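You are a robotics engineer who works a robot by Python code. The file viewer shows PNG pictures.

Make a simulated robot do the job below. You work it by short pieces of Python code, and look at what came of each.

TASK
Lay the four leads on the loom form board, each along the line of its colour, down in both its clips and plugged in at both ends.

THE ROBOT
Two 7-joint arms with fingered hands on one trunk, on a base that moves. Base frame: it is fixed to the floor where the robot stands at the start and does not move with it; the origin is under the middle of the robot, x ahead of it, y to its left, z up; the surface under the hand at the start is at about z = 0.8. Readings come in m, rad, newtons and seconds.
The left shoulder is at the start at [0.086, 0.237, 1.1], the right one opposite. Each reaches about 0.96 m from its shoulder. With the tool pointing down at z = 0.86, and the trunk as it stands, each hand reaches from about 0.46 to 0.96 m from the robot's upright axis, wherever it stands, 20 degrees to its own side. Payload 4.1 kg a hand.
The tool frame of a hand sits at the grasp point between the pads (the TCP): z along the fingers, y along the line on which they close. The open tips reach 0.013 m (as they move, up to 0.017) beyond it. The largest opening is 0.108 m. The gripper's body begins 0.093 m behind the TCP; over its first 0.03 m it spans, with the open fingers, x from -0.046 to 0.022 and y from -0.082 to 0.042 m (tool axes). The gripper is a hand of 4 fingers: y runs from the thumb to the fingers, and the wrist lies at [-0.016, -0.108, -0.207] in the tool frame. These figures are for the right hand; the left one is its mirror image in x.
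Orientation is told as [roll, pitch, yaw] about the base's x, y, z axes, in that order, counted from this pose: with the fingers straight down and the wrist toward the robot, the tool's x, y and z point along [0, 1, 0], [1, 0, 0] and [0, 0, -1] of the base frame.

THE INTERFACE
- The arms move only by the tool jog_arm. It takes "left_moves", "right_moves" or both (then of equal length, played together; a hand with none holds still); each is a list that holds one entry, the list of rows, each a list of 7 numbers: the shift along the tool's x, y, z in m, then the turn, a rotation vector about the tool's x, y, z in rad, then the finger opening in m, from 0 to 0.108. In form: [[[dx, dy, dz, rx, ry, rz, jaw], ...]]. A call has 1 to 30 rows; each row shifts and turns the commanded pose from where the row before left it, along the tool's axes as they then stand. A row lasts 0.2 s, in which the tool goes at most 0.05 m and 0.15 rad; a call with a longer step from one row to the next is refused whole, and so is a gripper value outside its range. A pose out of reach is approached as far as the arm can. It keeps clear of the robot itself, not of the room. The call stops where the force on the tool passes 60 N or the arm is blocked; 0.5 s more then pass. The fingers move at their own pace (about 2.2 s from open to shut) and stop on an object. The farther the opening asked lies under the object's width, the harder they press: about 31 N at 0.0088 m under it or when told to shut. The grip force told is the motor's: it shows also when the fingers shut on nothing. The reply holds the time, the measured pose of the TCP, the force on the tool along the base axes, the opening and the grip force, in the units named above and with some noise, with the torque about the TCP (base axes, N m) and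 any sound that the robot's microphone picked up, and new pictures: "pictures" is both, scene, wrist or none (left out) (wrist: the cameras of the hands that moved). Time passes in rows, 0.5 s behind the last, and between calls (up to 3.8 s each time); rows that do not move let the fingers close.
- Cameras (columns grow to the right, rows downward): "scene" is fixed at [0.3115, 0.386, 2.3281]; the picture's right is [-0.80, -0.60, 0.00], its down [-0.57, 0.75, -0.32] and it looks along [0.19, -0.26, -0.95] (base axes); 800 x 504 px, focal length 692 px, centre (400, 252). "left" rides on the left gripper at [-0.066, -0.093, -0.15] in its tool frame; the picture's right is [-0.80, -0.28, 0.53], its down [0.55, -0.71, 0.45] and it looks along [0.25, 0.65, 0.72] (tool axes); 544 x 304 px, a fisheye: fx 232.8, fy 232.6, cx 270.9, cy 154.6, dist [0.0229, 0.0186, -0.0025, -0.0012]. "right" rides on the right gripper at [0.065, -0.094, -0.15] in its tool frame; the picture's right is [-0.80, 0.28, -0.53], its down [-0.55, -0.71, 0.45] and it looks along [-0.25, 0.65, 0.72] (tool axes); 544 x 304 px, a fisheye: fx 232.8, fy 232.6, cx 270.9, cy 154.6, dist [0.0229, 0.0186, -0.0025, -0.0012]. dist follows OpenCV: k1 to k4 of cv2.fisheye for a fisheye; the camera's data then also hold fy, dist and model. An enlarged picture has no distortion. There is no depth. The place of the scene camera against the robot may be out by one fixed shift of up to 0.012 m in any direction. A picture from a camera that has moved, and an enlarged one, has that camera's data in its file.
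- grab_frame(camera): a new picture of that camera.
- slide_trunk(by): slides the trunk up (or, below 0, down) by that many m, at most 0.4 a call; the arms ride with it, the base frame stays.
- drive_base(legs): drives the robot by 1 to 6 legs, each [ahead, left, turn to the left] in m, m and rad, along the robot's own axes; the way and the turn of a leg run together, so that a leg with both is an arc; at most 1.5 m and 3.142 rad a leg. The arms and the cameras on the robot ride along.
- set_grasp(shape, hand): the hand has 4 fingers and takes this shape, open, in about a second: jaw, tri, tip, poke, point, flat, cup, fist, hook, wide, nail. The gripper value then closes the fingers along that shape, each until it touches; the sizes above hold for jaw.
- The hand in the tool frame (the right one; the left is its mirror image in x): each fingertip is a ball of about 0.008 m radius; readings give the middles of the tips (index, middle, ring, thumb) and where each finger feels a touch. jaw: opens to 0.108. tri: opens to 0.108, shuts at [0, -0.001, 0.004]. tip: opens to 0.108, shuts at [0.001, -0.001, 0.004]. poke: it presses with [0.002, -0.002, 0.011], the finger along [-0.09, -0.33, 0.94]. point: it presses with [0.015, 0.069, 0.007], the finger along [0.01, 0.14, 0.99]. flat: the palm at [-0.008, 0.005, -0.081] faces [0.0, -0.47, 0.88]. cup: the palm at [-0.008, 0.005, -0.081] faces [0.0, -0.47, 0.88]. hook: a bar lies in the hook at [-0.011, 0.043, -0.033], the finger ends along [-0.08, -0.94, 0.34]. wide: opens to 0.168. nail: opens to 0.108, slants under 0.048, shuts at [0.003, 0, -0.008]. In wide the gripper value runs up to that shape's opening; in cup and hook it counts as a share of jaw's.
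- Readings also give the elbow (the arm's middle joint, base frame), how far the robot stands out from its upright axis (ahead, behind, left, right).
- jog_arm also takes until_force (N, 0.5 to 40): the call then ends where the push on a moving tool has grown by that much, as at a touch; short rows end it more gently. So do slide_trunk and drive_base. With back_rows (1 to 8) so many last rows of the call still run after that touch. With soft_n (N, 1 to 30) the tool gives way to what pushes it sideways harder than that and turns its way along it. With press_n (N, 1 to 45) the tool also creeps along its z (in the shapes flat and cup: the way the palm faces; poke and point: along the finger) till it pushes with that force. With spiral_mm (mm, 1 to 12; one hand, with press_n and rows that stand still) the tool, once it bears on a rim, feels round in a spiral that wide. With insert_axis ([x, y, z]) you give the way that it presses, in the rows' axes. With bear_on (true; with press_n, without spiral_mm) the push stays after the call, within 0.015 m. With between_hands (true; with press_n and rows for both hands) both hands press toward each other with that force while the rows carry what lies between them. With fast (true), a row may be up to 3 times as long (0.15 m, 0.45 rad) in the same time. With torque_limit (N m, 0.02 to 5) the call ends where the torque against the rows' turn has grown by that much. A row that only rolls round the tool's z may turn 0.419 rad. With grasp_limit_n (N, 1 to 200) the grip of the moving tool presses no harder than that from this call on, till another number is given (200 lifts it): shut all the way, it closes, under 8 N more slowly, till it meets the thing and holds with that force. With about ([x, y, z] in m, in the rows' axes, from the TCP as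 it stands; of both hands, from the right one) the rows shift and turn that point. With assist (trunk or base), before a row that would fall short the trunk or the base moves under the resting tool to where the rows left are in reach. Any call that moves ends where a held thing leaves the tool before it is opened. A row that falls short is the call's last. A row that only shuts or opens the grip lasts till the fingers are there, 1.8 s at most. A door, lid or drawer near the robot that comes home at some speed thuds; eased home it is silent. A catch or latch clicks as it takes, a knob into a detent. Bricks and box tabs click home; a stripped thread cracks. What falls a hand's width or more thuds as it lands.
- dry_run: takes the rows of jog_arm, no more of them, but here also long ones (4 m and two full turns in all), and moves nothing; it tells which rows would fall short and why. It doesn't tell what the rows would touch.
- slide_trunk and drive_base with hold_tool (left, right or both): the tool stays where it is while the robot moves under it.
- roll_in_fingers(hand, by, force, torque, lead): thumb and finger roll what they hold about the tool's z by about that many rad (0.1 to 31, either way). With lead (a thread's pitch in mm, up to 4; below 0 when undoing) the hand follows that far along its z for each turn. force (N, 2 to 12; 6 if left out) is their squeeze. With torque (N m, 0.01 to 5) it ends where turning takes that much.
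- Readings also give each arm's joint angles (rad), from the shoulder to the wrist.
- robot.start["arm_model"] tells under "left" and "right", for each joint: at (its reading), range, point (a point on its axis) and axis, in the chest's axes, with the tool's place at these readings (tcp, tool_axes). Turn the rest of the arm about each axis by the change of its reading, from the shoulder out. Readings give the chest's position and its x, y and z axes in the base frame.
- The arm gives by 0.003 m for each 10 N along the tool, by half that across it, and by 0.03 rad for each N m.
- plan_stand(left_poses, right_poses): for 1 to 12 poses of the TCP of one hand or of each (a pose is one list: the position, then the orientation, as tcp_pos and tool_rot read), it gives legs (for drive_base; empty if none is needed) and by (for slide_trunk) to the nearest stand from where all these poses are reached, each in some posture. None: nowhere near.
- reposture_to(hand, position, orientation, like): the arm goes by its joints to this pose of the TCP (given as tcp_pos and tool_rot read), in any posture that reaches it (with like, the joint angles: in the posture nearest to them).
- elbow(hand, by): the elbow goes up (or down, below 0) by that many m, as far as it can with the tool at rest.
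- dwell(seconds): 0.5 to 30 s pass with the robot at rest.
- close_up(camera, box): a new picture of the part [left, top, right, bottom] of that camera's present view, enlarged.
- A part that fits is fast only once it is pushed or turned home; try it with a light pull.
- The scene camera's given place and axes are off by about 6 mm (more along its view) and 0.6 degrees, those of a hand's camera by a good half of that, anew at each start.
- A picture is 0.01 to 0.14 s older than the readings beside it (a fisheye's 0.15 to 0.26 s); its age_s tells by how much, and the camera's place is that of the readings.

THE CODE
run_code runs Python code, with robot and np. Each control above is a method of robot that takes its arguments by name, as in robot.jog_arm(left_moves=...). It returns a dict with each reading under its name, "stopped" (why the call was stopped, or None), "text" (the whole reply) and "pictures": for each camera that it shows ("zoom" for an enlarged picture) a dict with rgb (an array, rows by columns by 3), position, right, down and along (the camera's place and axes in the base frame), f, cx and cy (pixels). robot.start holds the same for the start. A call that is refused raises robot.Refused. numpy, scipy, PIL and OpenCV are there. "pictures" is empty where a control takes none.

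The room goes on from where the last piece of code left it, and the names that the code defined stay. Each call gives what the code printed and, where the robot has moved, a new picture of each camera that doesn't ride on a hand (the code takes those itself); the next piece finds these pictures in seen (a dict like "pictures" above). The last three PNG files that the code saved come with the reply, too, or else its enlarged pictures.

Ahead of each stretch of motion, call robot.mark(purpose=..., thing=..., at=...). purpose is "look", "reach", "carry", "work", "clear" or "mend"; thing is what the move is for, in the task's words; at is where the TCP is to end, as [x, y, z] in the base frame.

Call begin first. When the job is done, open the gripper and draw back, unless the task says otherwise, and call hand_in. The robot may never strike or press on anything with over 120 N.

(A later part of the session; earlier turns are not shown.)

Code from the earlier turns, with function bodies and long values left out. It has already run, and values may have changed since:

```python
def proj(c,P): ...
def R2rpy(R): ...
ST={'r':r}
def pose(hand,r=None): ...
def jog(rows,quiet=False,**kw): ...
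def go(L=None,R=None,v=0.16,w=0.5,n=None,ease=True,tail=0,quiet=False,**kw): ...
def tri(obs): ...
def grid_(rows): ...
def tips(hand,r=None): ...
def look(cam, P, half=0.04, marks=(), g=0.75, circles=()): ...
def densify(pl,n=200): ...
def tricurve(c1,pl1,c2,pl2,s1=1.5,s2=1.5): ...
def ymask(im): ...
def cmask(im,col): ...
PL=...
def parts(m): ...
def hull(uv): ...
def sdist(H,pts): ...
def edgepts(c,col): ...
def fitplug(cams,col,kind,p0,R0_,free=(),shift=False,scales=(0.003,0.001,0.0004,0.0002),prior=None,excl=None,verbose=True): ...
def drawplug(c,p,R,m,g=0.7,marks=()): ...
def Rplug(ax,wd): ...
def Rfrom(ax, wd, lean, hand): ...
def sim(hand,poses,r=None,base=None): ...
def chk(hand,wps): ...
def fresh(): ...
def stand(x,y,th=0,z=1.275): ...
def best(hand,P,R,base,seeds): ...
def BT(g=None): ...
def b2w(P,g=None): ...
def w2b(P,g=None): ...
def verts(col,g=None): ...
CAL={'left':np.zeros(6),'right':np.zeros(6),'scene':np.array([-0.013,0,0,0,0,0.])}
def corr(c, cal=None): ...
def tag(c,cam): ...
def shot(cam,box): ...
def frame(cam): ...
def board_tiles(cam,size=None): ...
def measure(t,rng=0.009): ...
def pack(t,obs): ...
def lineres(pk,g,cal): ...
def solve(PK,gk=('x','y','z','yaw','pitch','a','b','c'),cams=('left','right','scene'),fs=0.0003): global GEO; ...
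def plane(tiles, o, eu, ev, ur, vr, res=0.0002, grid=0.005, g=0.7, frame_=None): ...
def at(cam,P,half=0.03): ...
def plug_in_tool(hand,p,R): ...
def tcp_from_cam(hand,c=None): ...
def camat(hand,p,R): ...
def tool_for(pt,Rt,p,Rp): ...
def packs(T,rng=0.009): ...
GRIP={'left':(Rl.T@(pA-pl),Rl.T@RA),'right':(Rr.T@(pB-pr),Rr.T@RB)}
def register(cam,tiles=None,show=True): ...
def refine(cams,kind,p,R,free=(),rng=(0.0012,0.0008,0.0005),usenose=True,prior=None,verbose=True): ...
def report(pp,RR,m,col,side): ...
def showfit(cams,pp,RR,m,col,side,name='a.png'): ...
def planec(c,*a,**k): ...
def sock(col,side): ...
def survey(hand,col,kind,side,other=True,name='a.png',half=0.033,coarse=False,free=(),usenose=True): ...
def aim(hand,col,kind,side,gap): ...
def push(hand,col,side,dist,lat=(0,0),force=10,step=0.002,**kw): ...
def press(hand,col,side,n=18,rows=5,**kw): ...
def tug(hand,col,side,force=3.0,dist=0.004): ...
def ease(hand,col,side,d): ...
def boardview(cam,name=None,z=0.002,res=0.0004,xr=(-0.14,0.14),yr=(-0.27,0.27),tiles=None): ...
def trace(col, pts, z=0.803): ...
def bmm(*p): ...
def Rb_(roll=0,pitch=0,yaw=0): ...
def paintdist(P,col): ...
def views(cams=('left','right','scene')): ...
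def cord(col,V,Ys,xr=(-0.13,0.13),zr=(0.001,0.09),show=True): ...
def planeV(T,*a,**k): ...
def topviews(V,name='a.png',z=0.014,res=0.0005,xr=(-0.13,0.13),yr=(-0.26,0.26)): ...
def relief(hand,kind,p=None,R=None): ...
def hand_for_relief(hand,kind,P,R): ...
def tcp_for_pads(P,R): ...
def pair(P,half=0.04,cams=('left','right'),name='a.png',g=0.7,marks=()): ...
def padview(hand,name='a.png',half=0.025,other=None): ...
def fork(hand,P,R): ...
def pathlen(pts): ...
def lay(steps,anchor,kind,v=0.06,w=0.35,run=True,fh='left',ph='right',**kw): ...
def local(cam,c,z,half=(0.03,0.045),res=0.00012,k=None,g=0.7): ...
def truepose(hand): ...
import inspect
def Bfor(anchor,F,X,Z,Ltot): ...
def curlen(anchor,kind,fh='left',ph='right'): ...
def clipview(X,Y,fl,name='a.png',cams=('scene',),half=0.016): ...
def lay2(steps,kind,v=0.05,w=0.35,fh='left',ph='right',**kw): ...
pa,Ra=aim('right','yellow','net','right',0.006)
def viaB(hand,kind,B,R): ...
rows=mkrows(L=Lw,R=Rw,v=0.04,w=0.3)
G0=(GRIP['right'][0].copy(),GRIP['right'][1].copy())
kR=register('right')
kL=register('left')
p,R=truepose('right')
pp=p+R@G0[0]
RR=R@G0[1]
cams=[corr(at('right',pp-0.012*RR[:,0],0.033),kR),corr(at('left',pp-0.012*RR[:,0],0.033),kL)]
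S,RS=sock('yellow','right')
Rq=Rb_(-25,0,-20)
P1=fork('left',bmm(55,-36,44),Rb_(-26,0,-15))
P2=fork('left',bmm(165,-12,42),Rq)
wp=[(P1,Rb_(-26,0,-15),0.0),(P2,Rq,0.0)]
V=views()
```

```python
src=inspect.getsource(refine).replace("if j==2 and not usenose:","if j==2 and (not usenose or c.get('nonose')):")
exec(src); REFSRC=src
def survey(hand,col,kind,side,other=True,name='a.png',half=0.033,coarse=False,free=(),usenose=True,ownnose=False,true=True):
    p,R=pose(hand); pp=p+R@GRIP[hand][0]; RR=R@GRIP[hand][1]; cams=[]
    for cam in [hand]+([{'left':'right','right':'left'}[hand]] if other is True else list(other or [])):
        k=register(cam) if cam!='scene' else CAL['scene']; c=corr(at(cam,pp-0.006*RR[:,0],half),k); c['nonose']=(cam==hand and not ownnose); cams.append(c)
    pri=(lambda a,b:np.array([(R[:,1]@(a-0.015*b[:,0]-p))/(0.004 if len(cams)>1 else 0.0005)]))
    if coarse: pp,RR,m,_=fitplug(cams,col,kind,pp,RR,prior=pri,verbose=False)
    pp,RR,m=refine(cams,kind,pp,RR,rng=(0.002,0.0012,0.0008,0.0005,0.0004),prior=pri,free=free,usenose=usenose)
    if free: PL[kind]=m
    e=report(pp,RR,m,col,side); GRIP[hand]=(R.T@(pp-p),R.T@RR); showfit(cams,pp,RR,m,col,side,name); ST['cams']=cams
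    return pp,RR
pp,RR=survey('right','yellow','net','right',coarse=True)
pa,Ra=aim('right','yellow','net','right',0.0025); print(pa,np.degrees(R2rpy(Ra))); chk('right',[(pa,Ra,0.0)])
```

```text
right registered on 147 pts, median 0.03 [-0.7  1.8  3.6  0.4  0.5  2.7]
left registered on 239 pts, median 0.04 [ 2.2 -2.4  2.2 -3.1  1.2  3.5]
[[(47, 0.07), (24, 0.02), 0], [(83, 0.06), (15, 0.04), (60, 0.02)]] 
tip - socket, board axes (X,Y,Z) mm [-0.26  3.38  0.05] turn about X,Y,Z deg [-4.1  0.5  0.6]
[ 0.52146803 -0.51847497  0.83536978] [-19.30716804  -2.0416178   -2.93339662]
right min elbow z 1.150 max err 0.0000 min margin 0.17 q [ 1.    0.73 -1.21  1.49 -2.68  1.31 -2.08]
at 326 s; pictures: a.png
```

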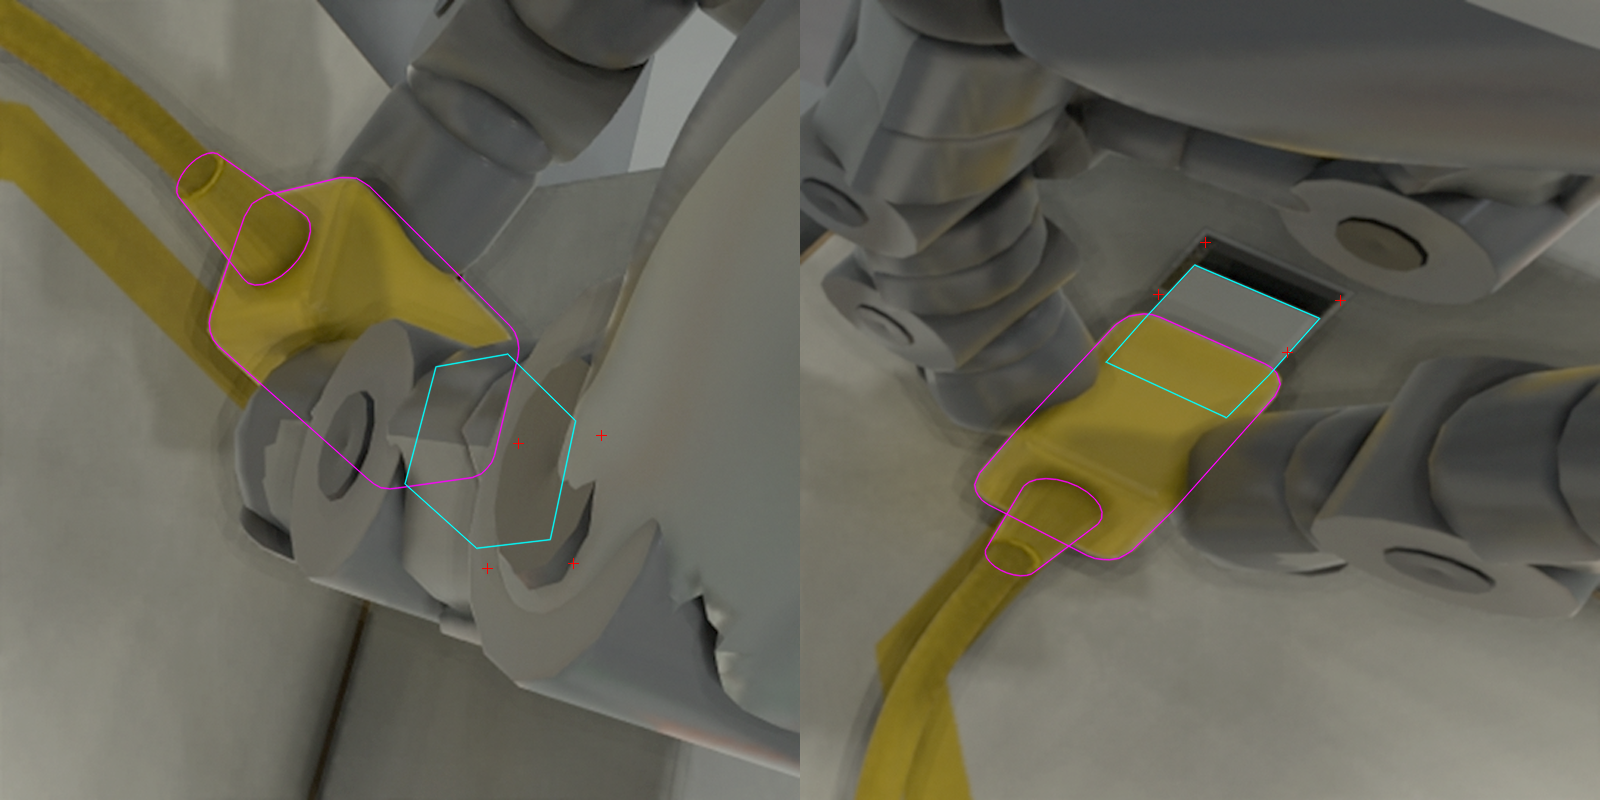

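```python
pa,Ra=aim('right','yellow','net','right',0.002)
robot.mark(purpose='work',thing='yellow plug into the right NETWORK socket',at=list(map(float,aim('right','yellow','net','right',-0.011)[0])))
r=go(R=[(pa,Ra,0.0)],n=3,tail=1)
pp,RR=survey('right','yellow','net','right')
```

```text
t=327.1 stopped=None
 l p=[ 0.6145 -0.3274  0.8628] rpy=[-25.3   0.  -22.5] F=[-0.1, -1.4, 0.1] w=0.0002 g=3.0 q=[ 1.52  0.37 -2.28  1.11  1.27  0.12  1.44]
 r p=[ 0.5211 -0.5176  0.8363] rpy=[-19.2  -2.2  -3.2] F=[0.5, 0.2, -0.2] w=0.0115 g=21.8 q=[ 1.    0.74 -1.21  1.52 -2.68  1.32 -2.06]
  * right_touch: [[0.0007, 0.0073, 0.003], -, -, [0.0005, -0.0075, 0.0026]]
  * right joints allow a turn about the tool's z of: [1.92, -0.698]
  * stops so far: 1
right registered on 147 pts, median 0.03 [0.6 2.  1.8 1.5 1.2 1.7]
left registered on 238 pts, median 0.03 [ 2.1 -2.3  2.3 -3.2  1.3  3.3]
[[(46, 0.09), (24, 0.03), 0], [(78, 0.06), (9, 0.09), (56, 0.02)]] 
tip - socket, board axes (X,Y,Z) mm [-0.19  2.32  0.65] turn about X,Y,Z deg [-0.3  0.1 -0.4]
at 331 s; pictures: scene, a.png
```

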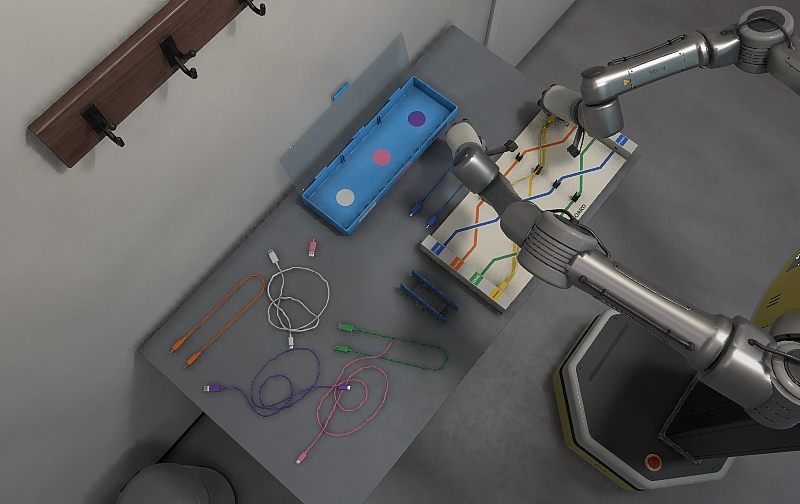

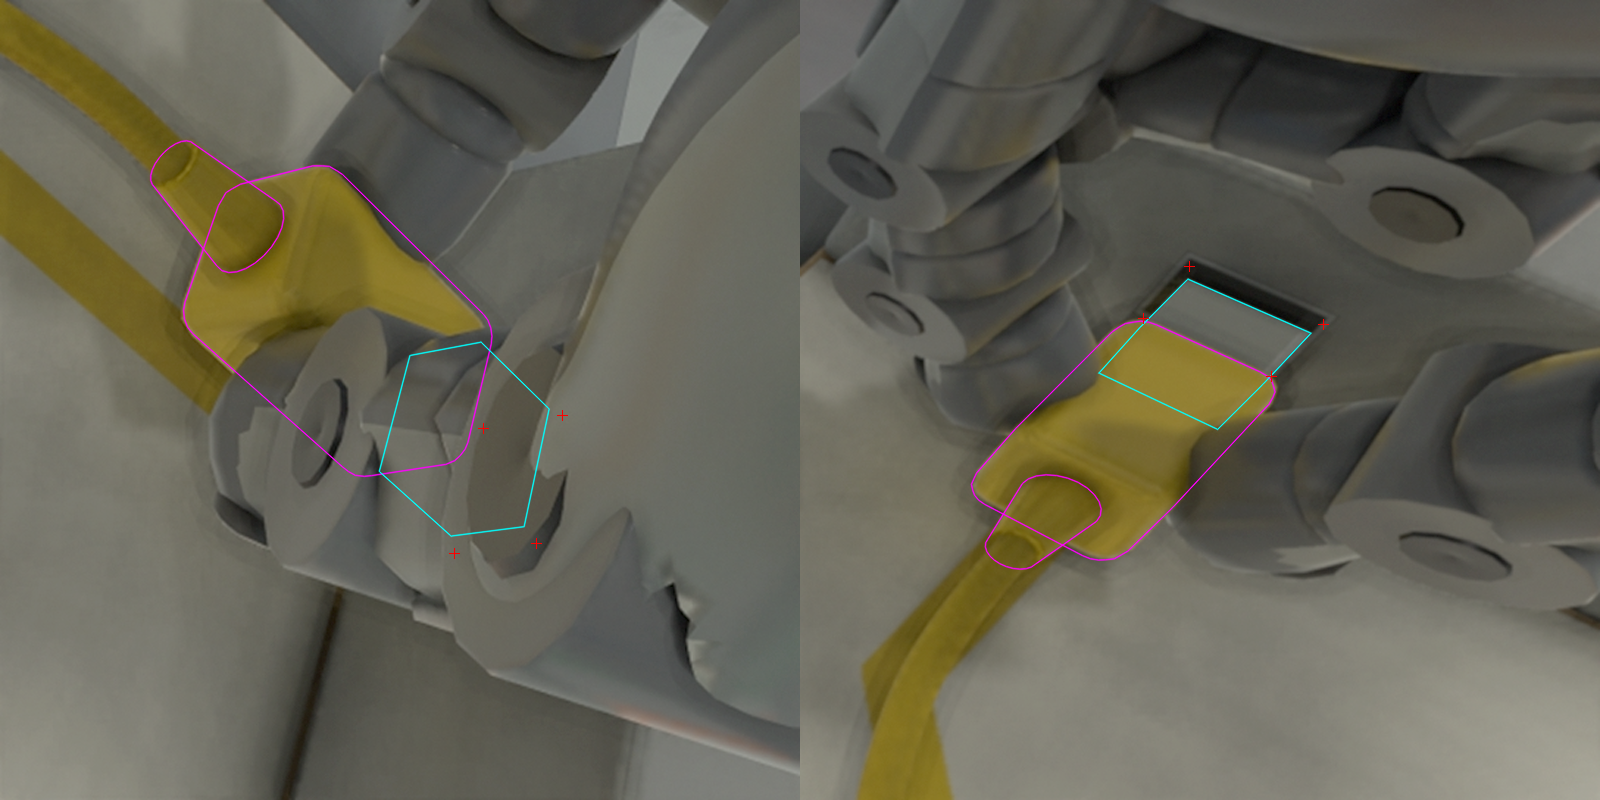

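```python
r=push('right','yellow','right',0.015,lat=(0.00015,-0.0004),force=10)
pp,RR=survey('right','yellow','net','right',usenose=False)
```

```text
t=334.7 stopped=None
 l p=[ 0.6158 -0.3265  0.863 ] rpy=[-25.3  -0.1 -22.3] F=[-0.4, 0.0, 0.1] w=0.0002 g=2.5 q=[ 1.52  0.37 -2.28  1.12  1.27  0.12  1.44]
 r p=[ 0.5221 -0.5272  0.8376] rpy=[-19.1  -2.2  -2.8] F=[0.4, 9.4, 0.9] w=0.0116 g=21.8 q=[ 0.99  0.76 -1.19  1.53 -2.68  1.31 -2.08]
  * right_touch: [[0.0012, 0.0072, 0.0035], -, -, [0.0001, -0.0081, 0.0025]]
  * right joints allow a turn about the tool's z of: [2.094, -0.698]
  * stops so far: 1
moved (board axes) mm [ 1.4 -9.6  1.3]
right registered on 145 pts, median 0.02 [-0.2  0.9  0.9  0.7  1.4  2.8]
left registered on 252 pts, median 0.05 [ 1.5 -3.   1.5 -4.7  1.3  2.7]
[[(69, 0.05), (24, 0.05), 0], [(58, 0.05), (11, 0.09), 0]] 
tip - socket, board axes (X,Y,Z) mm [-0.06 -6.55  0.69] turn about X,Y,Z deg [ 1.1  0.5 -0.3]
at 339 s; pictures: scene, a.png
```

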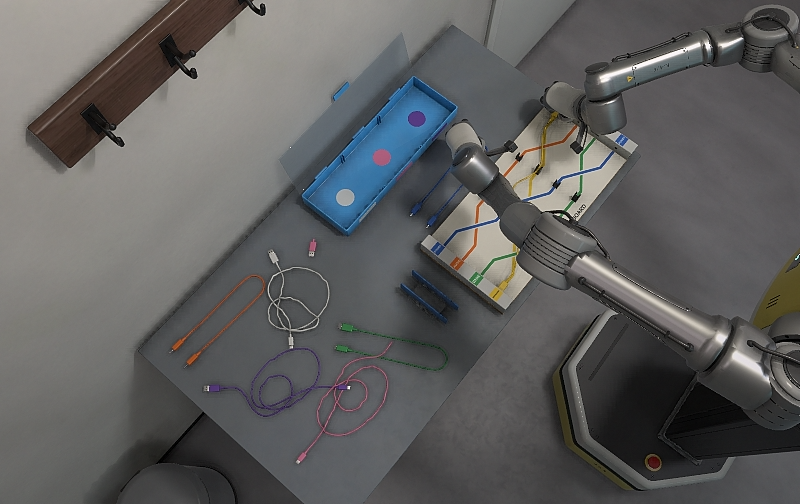

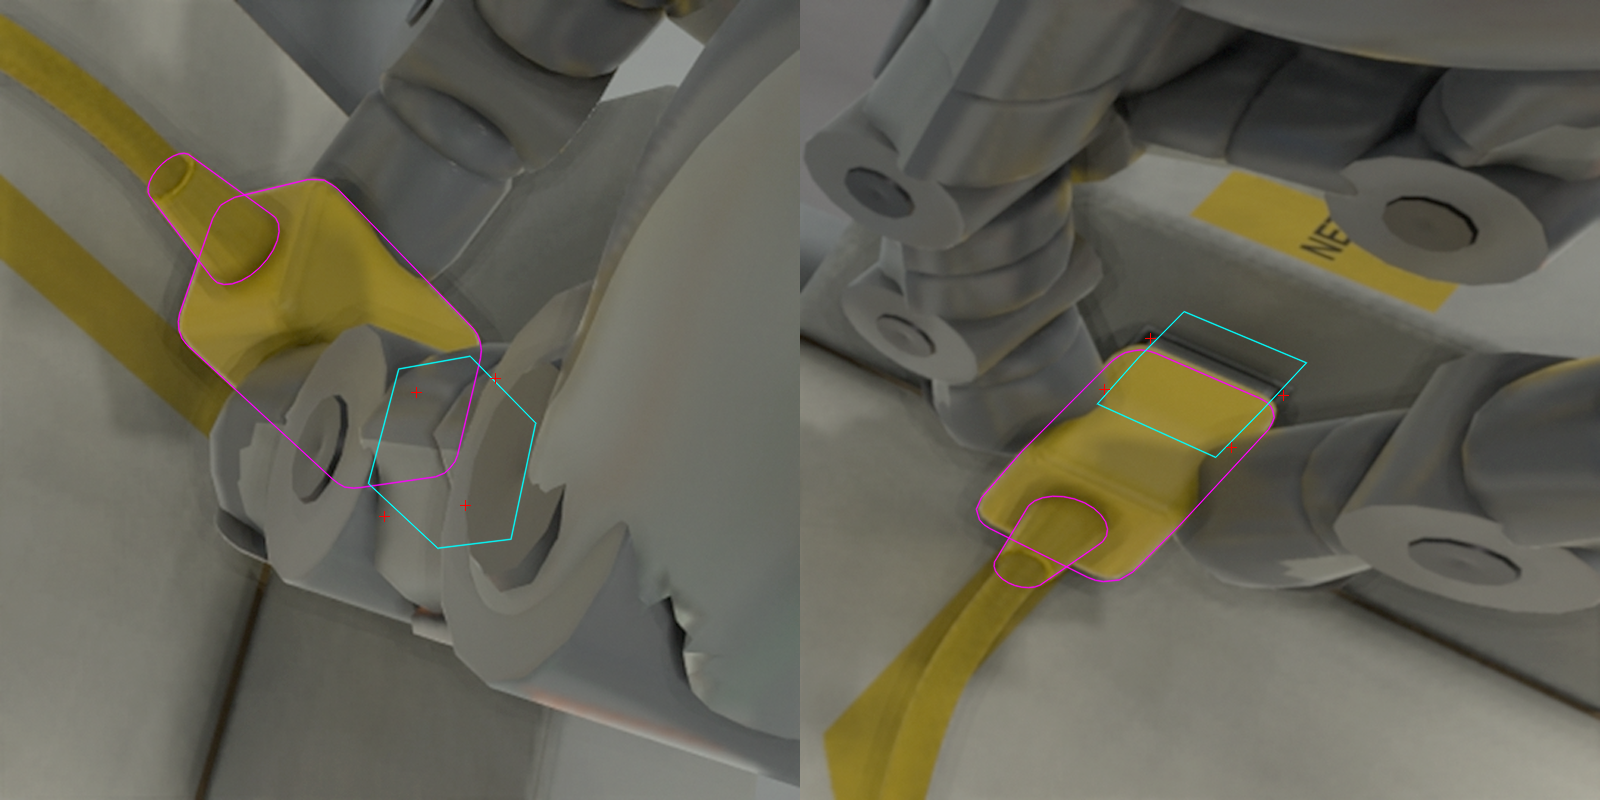

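```python
r=press('right','yellow','right',n=18,rows=5)
pp,RR=survey('right','yellow','net','right',usenose=False)
```

```text
t=341.9 stopped=None
 l p=[ 0.6135 -0.3256  0.8641] rpy=[-25.3  -0.1 -22.3] F=[-0.2, -0.1, -0.7] w=0.0002 g=2.6 q=[ 1.52  0.37 -2.28  1.12  1.27  0.12  1.44]
 r p=[ 0.5205 -0.5318  0.8384] rpy=[-18.8  -2.3  -2.7] F=[1.3, 16.9, -0.7] w=0.0117 g=22.1 q=[ 0.99  0.78 -1.19  1.54 -2.68  1.29 -2.08]
  * right_touch: [[0.0018, 0.0072, 0.0028], -, -, [-0.0001, -0.0069, 0.0031]]
  * right joints allow a turn about the tool's z of: [2.094, -0.698]
  * heard: snap
  * stops so far: 1
moved (board axes) mm [-1.4 -4.7  0.8] [1.25, 11.83, 0.26]
right registered on 147 pts, median 0.03 [-0.7  1.3  1.8  0.4  0.2  3.2]
left registered on 245 pts, median 0.05 [ 0.7 -2.6  1.5 -4.1  0.8  1.9]
[[(62, 0.04), (24, 0.04), 0], [(73, 0.06), (9, 0.08), 0]] 
tip - socket, board axes (X,Y,Z) mm [  0.1  -10.94   1.08] turn about X,Y,Z deg [ 1.3 -0.3  0. ]
at 346 s; pictures: scene, a.png
```

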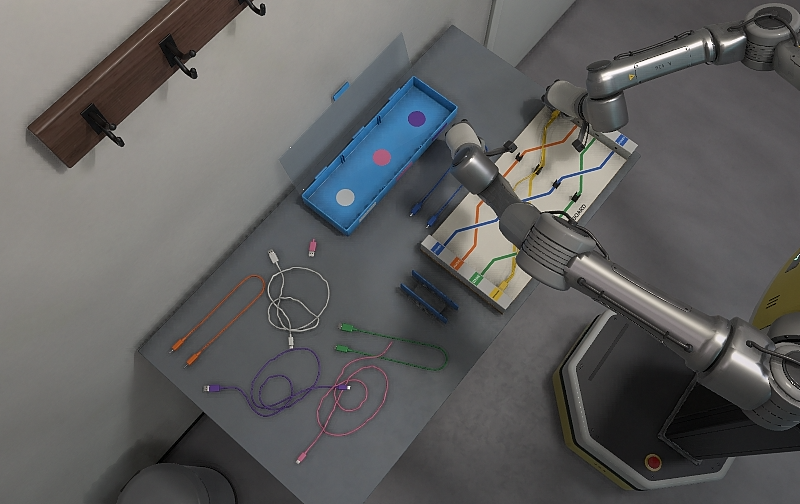

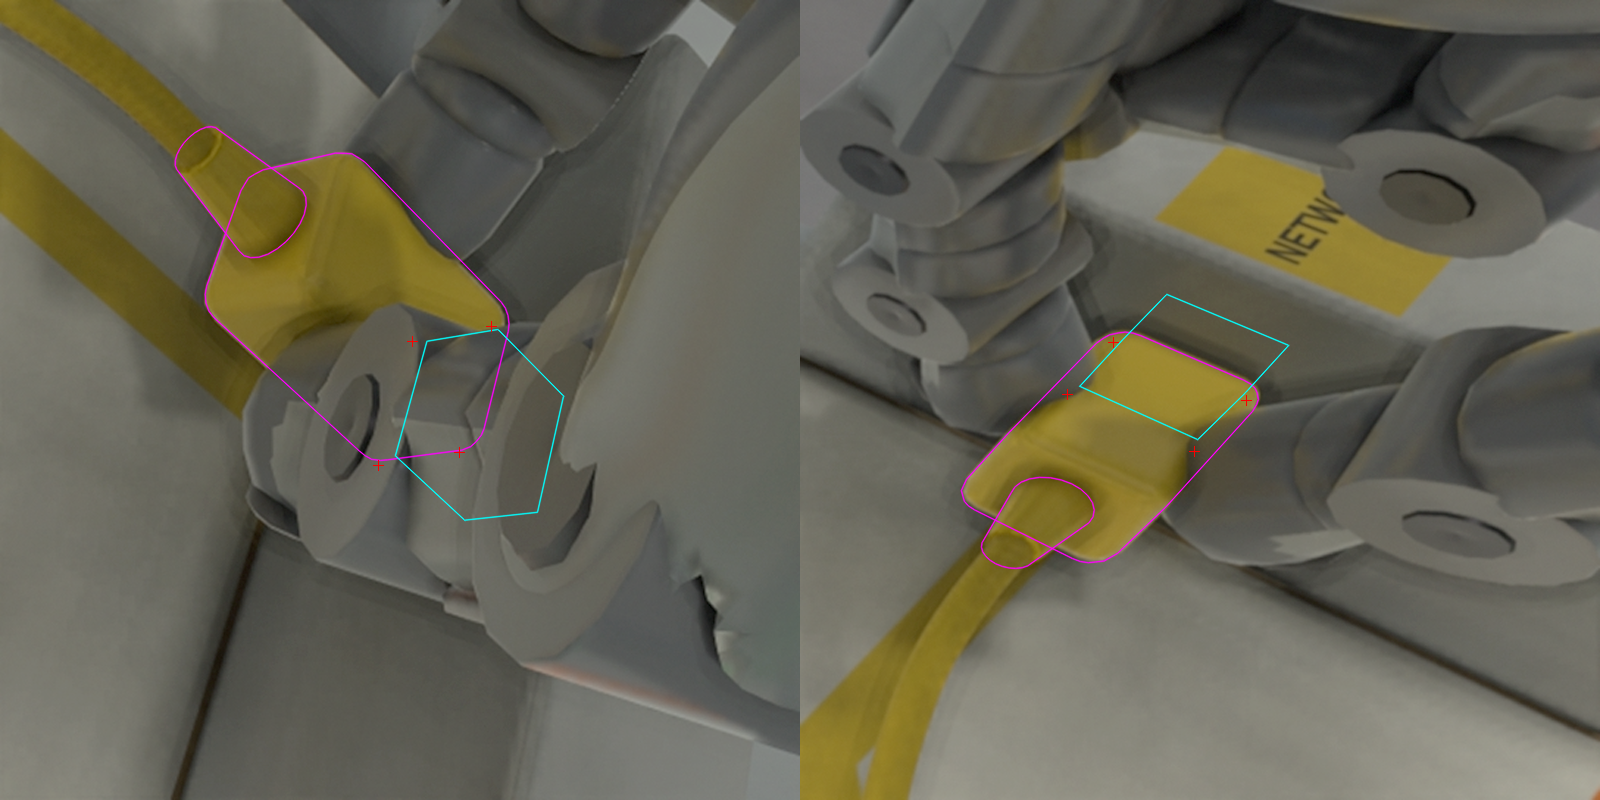

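```python
r=ease('right','yellow','right',0.0058)
pp,RR=survey('right','yellow','net','right',usenose=False)
V=views(); topviews(V,'b.png',z=0.012)
```

```text
t=348.6 stopped=None
 l p=[ 0.6141 -0.3268  0.8633] rpy=[-25.2  -0.1 -22.3] F=[0.8, -0.1, -0.4] w=0.0002 g=2.5 q=[ 1.52  0.37 -2.28  1.12  1.27  0.12  1.44]
 r p=[ 0.5226 -0.5322  0.8368] rpy=[-19.1  -2.4  -3. ] F=[0.5, 6.9, 1.7] w=0.0116 g=21.9 q=[ 0.99  0.77 -1.19  1.53 -2.68  1.3  -2.08]
  * right_touch: [[0.0005, 0.0072, 0.0027], -, -, [0.0002, -0.0081, 0.0028]]
  * right joints allow a turn about the tool's z of: [2.094, -0.698]
  * stops so far: 1
moved (board axes) mm [ 2.1 -0.3 -1.6] mean force [-0.04, 6.81, 1.12]
right registered on 146 pts, median 0.03 [-0.2  1.2  1.6 -0.4 -1.3  3.7]
left registered on 257 pts, median 0.04 [ 1.1 -2.1  2.2 -5.3  0.3  1.6]
[[(69, 0.04), (24, 0.06), 0], [(63, 0.07), (12, 0.07), 0]] 
tip - socket, board axes (X,Y,Z) mm [  0.38 -11.05   0.2 ] turn about X,Y,Z deg [ 0.9 -0.3  0.1]
at 358 s; pictures: scene, a.png, b.png
```

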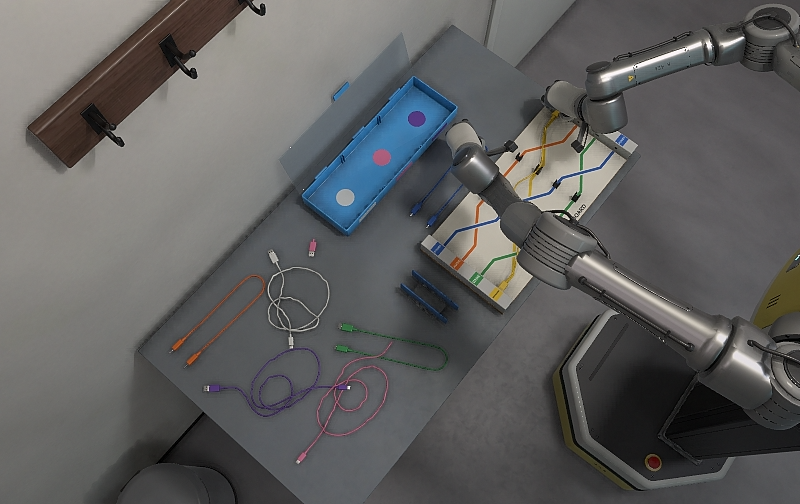

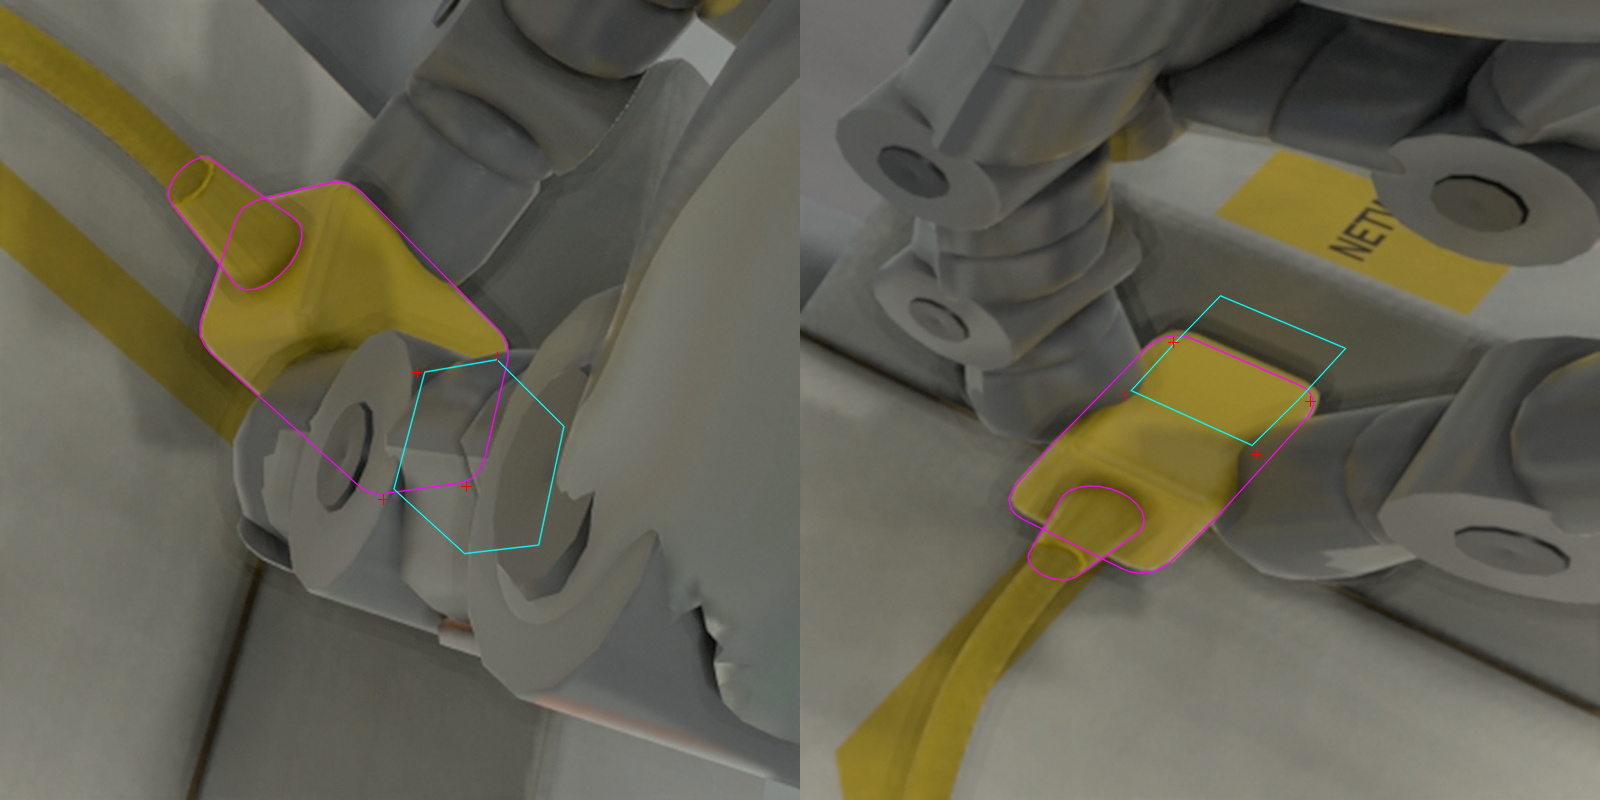

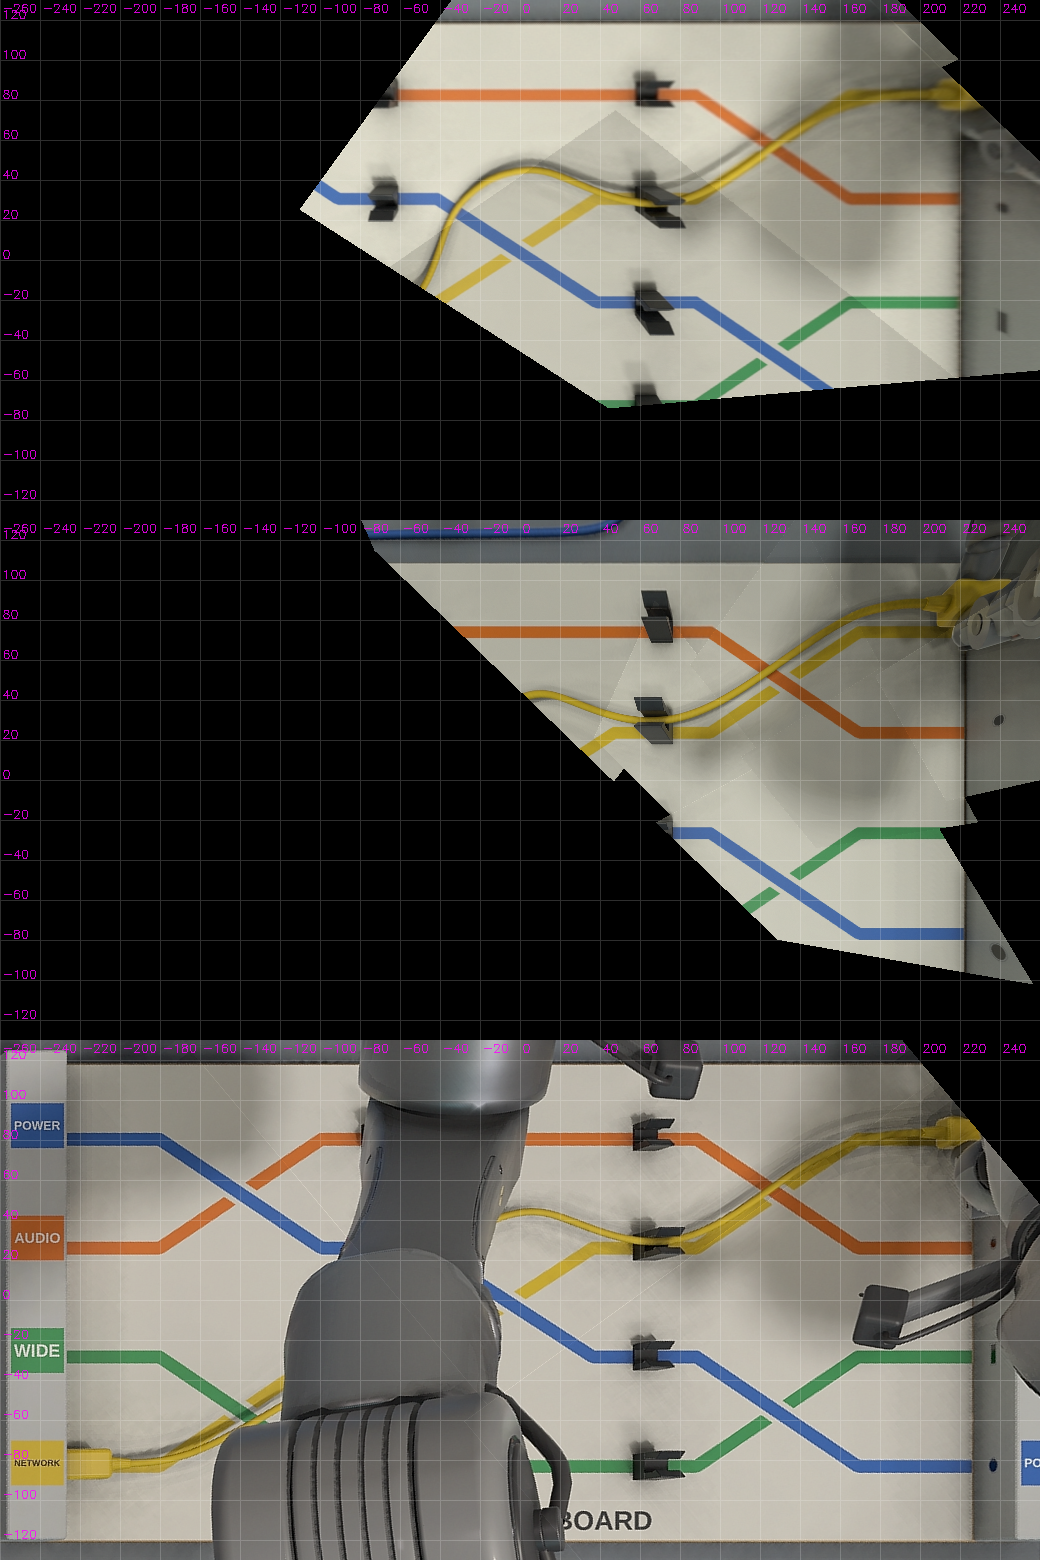

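```python
r=ease('right','yellow','right',0.0055)
pp,RR=survey('right','yellow','net','right',usenose=False)
```

```text
t=361.2 stopped=None
 l p=[ 0.6132 -0.3269  0.8629] rpy=[-25.2   0.1 -22.3] F=[-0.2, -0.3, 0.3] w=0.0002 g=2.0 q=[ 1.52  0.37 -2.28  1.12  1.27  0.12  1.44]
 r p=[ 0.5214 -0.5314  0.8366] rpy=[-19.2  -2.5  -3.2] F=[-1.5, -0.9, 2.2] w=0.0116 g=22.2 q=[ 0.99  0.76 -1.2   1.52 -2.69  1.31 -2.07]
  * right_touch: [[0.001, 0.0069, 0.0031], -, -, [0.0003, -0.0076, 0.0026]]
  * right joints allow a turn about the tool's z of: [2.094, -0.698]
  * stops so far: 1
moved (board axes) mm [-1.2  0.8 -0.2] mean force [-1.46, -1.16, 2.22]
right registered on 144 pts, median 0.03 [-0.4  1.9  1.9  0.5  0.5  1.6]
left registered on 242 pts, median 0.04 [ 0.9 -3.4 -0.4 -4.9  1.3  2.6]
[[(66, 0.05), (24, 0.05), 0], [(61, 0.05), (13, 0.05), 0]] 
tip - socket, board axes (X,Y,Z) mm [  0.36 -10.71   0.52] turn about X,Y,Z deg [-1.2  0.7 -0.3]
at 365 s; pictures: scene, a.png
```

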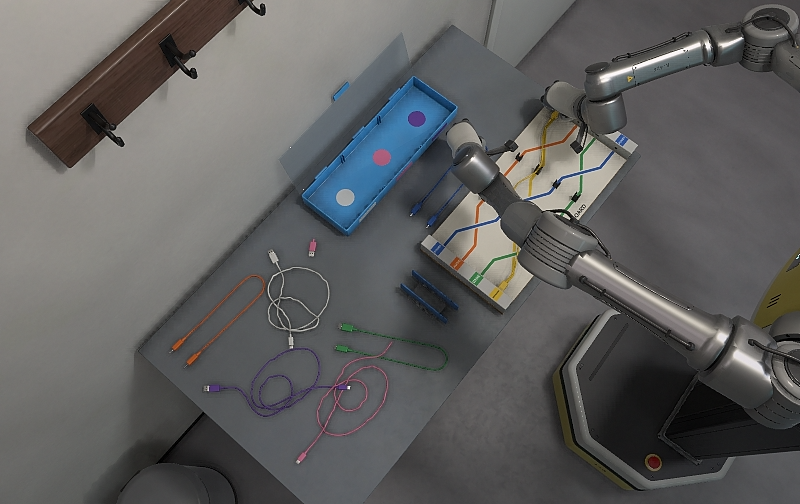

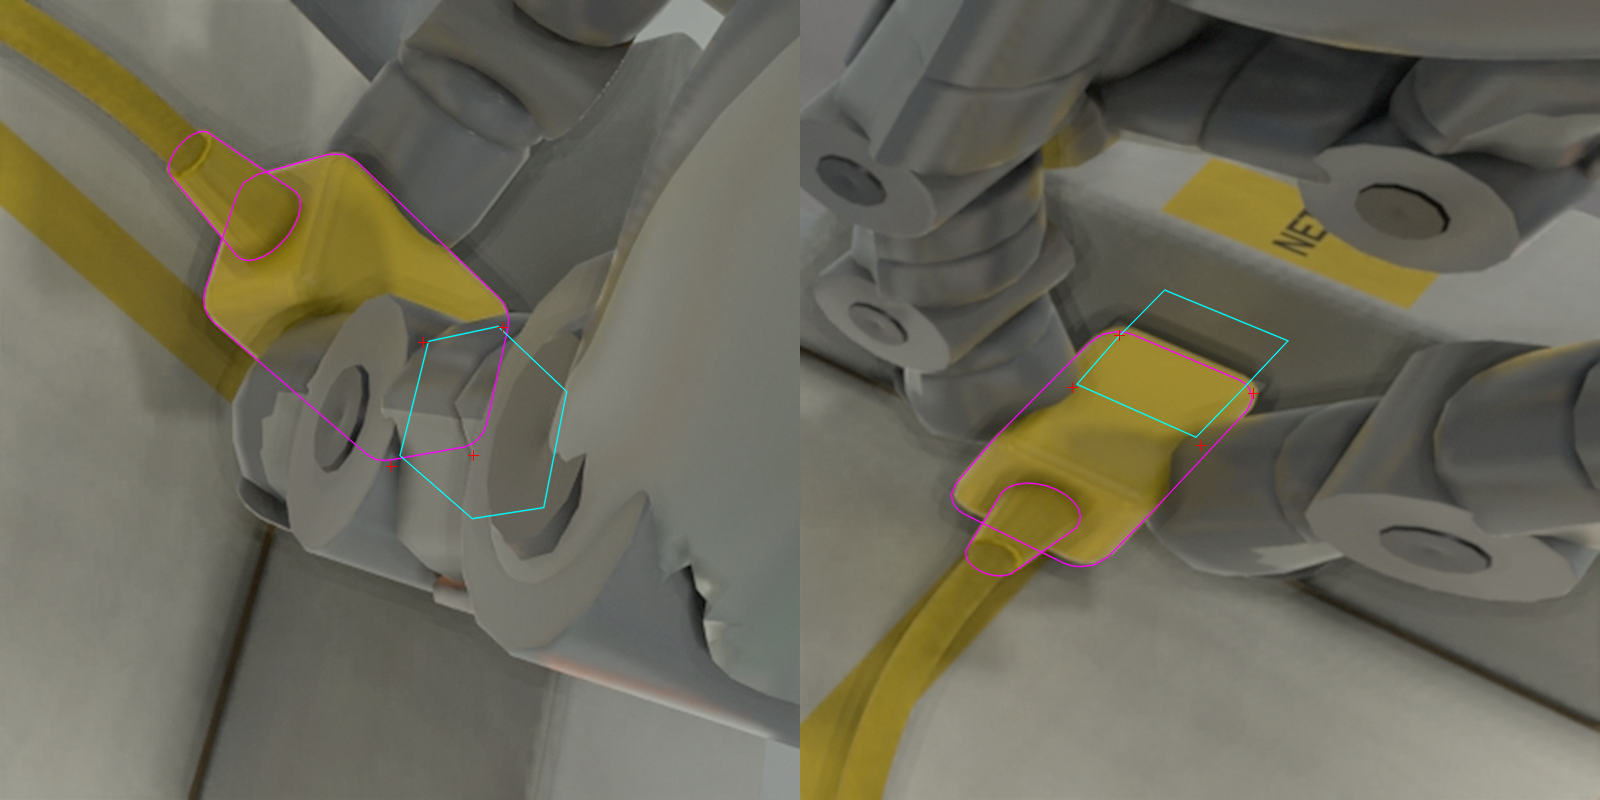

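```python
r=ease('right','yellow','right',0.0014)
p,R=pose('right'); Rs=Rb_(3,0,14); Ps=bmm(70,-215,150)
wp=[(p-R[:,2]*0.03,R,0.028),(Ps,Rs,0.03)]; chk('right',wp)
robot.mark(purpose='clear',thing='yellow plug in the right NETWORK socket',at=list(map(float,Ps)))
r=jog({'right':[[0,0,0,0,0,0,0.028]]*2},quiet=True); print(r['right_gripper_width'],r['right_wrist_force'])
if r['right_gripper_width']>0.022:
    r=go(R=wp,v=0.14)
V=views(); topviews(V,'b.png',z=0.008)
o=cord('yellow',V,[55,45,35,25,15,5,-5,-15,-30,-45,-55,-85,-100,-130,-160])
pair(S+RS[:,0]*-0.02,0.04,name='a.png')
```

```text
t=368.4 stopped=None
 l p=[ 0.6133 -0.3271  0.8629] rpy=[-25.2   0.1 -22.3] F=[0.2, 0.1, 0.1] w=0.0002 g=2.5 q=[ 1.52  0.37 -2.28  1.12  1.27  0.12  1.44]
 r p=[ 0.5213 -0.5311  0.8364] rpy=[-19.3  -2.5  -3.2] F=[-0.4, -3.7, 2.2] w=0.0116 g=21.9 q=[ 0.99  0.76 -1.2   1.52 -2.69  1.31 -2.07]
  * right_touch: [[0.0006, 0.0072, 0.0043], -, -, [-0.0001, -0.0075, 0.003]]
  * right joints allow a turn about the tool's z of: [1.92, -0.698]
  * stops so far: 1
moved (board axes) mm [-0.1  0.3 -0.2] mean force [-0.4, -4.49, 1.53]
right min elbow z 1.152 max err 0.0000 min margin 0.18 q [ 0.99  1.07 -1.02  1.63 -2.09  0.94 -2.48]
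0.0298 [-0.1, -0.1, -0.9]
t=373.5 stopped=None
 l p=[ 0.6134 -0.3268  0.8628] rpy=[-25.2   0.1 -22.3] F=[0.6, -0.6, 0.3] w=0.0002 g=3.0 q=[ 1.52  0.37 -2.28  1.12  1.27  0.12  1.44]
 r p=[ 0.5083 -0.5304  0.9614] rpy=[ 3.2  0.5 12. ] F=[-0.4, -0.3, 0.5] w=0.0316 g=0.0 q=[ 1.    1.08 -1.03  1.64 -2.08  0.94 -2.47]
  * right joints allow a turn about the tool's z of: [5.76, -0.175]
  * stops so far: 1
Y 55 score 1.0 []
Y 45 score 2.0 [(-8.6, 5.2, 101.0)]
Y 35 score 2.0 [(32.8, 78.9, 149.0), (15.3, 2.7, 53.0)]
Y 25 score 2.0 [(29.8, 2.8, 41.0)]
Y 15 score 2.0 [(37.9, 4.0, 40.0)]
Y 5 score 3.0 [(42.0, 7.1, 39.0)]
Y -5 score 3.0 [(44.0, 8.6, 51.0)]
Y -15 score 3.0 [(43.0, 10.4, 66.0)]
Y -30 score 3.0 [(37.5, 12.6, 67.0)]
Y -45 score 2.4 [(31.7, 15.1, 76.0)]
Y -55 score 3.0 [(29.2, 22.7, 10.0)]
Y -85 score 2.4 [(32.1, 14.1, 59.0)]
Y -100 score 2.4 [(39.7, 11.4, 33.0)]
Y -130 score 3.0 []
Y -160 score 2.4 [(78.8, 8.0, 9.0), (79.3, 11.5, 3.0)]
at 380 s; pictures: scene, b.png, a.png
```

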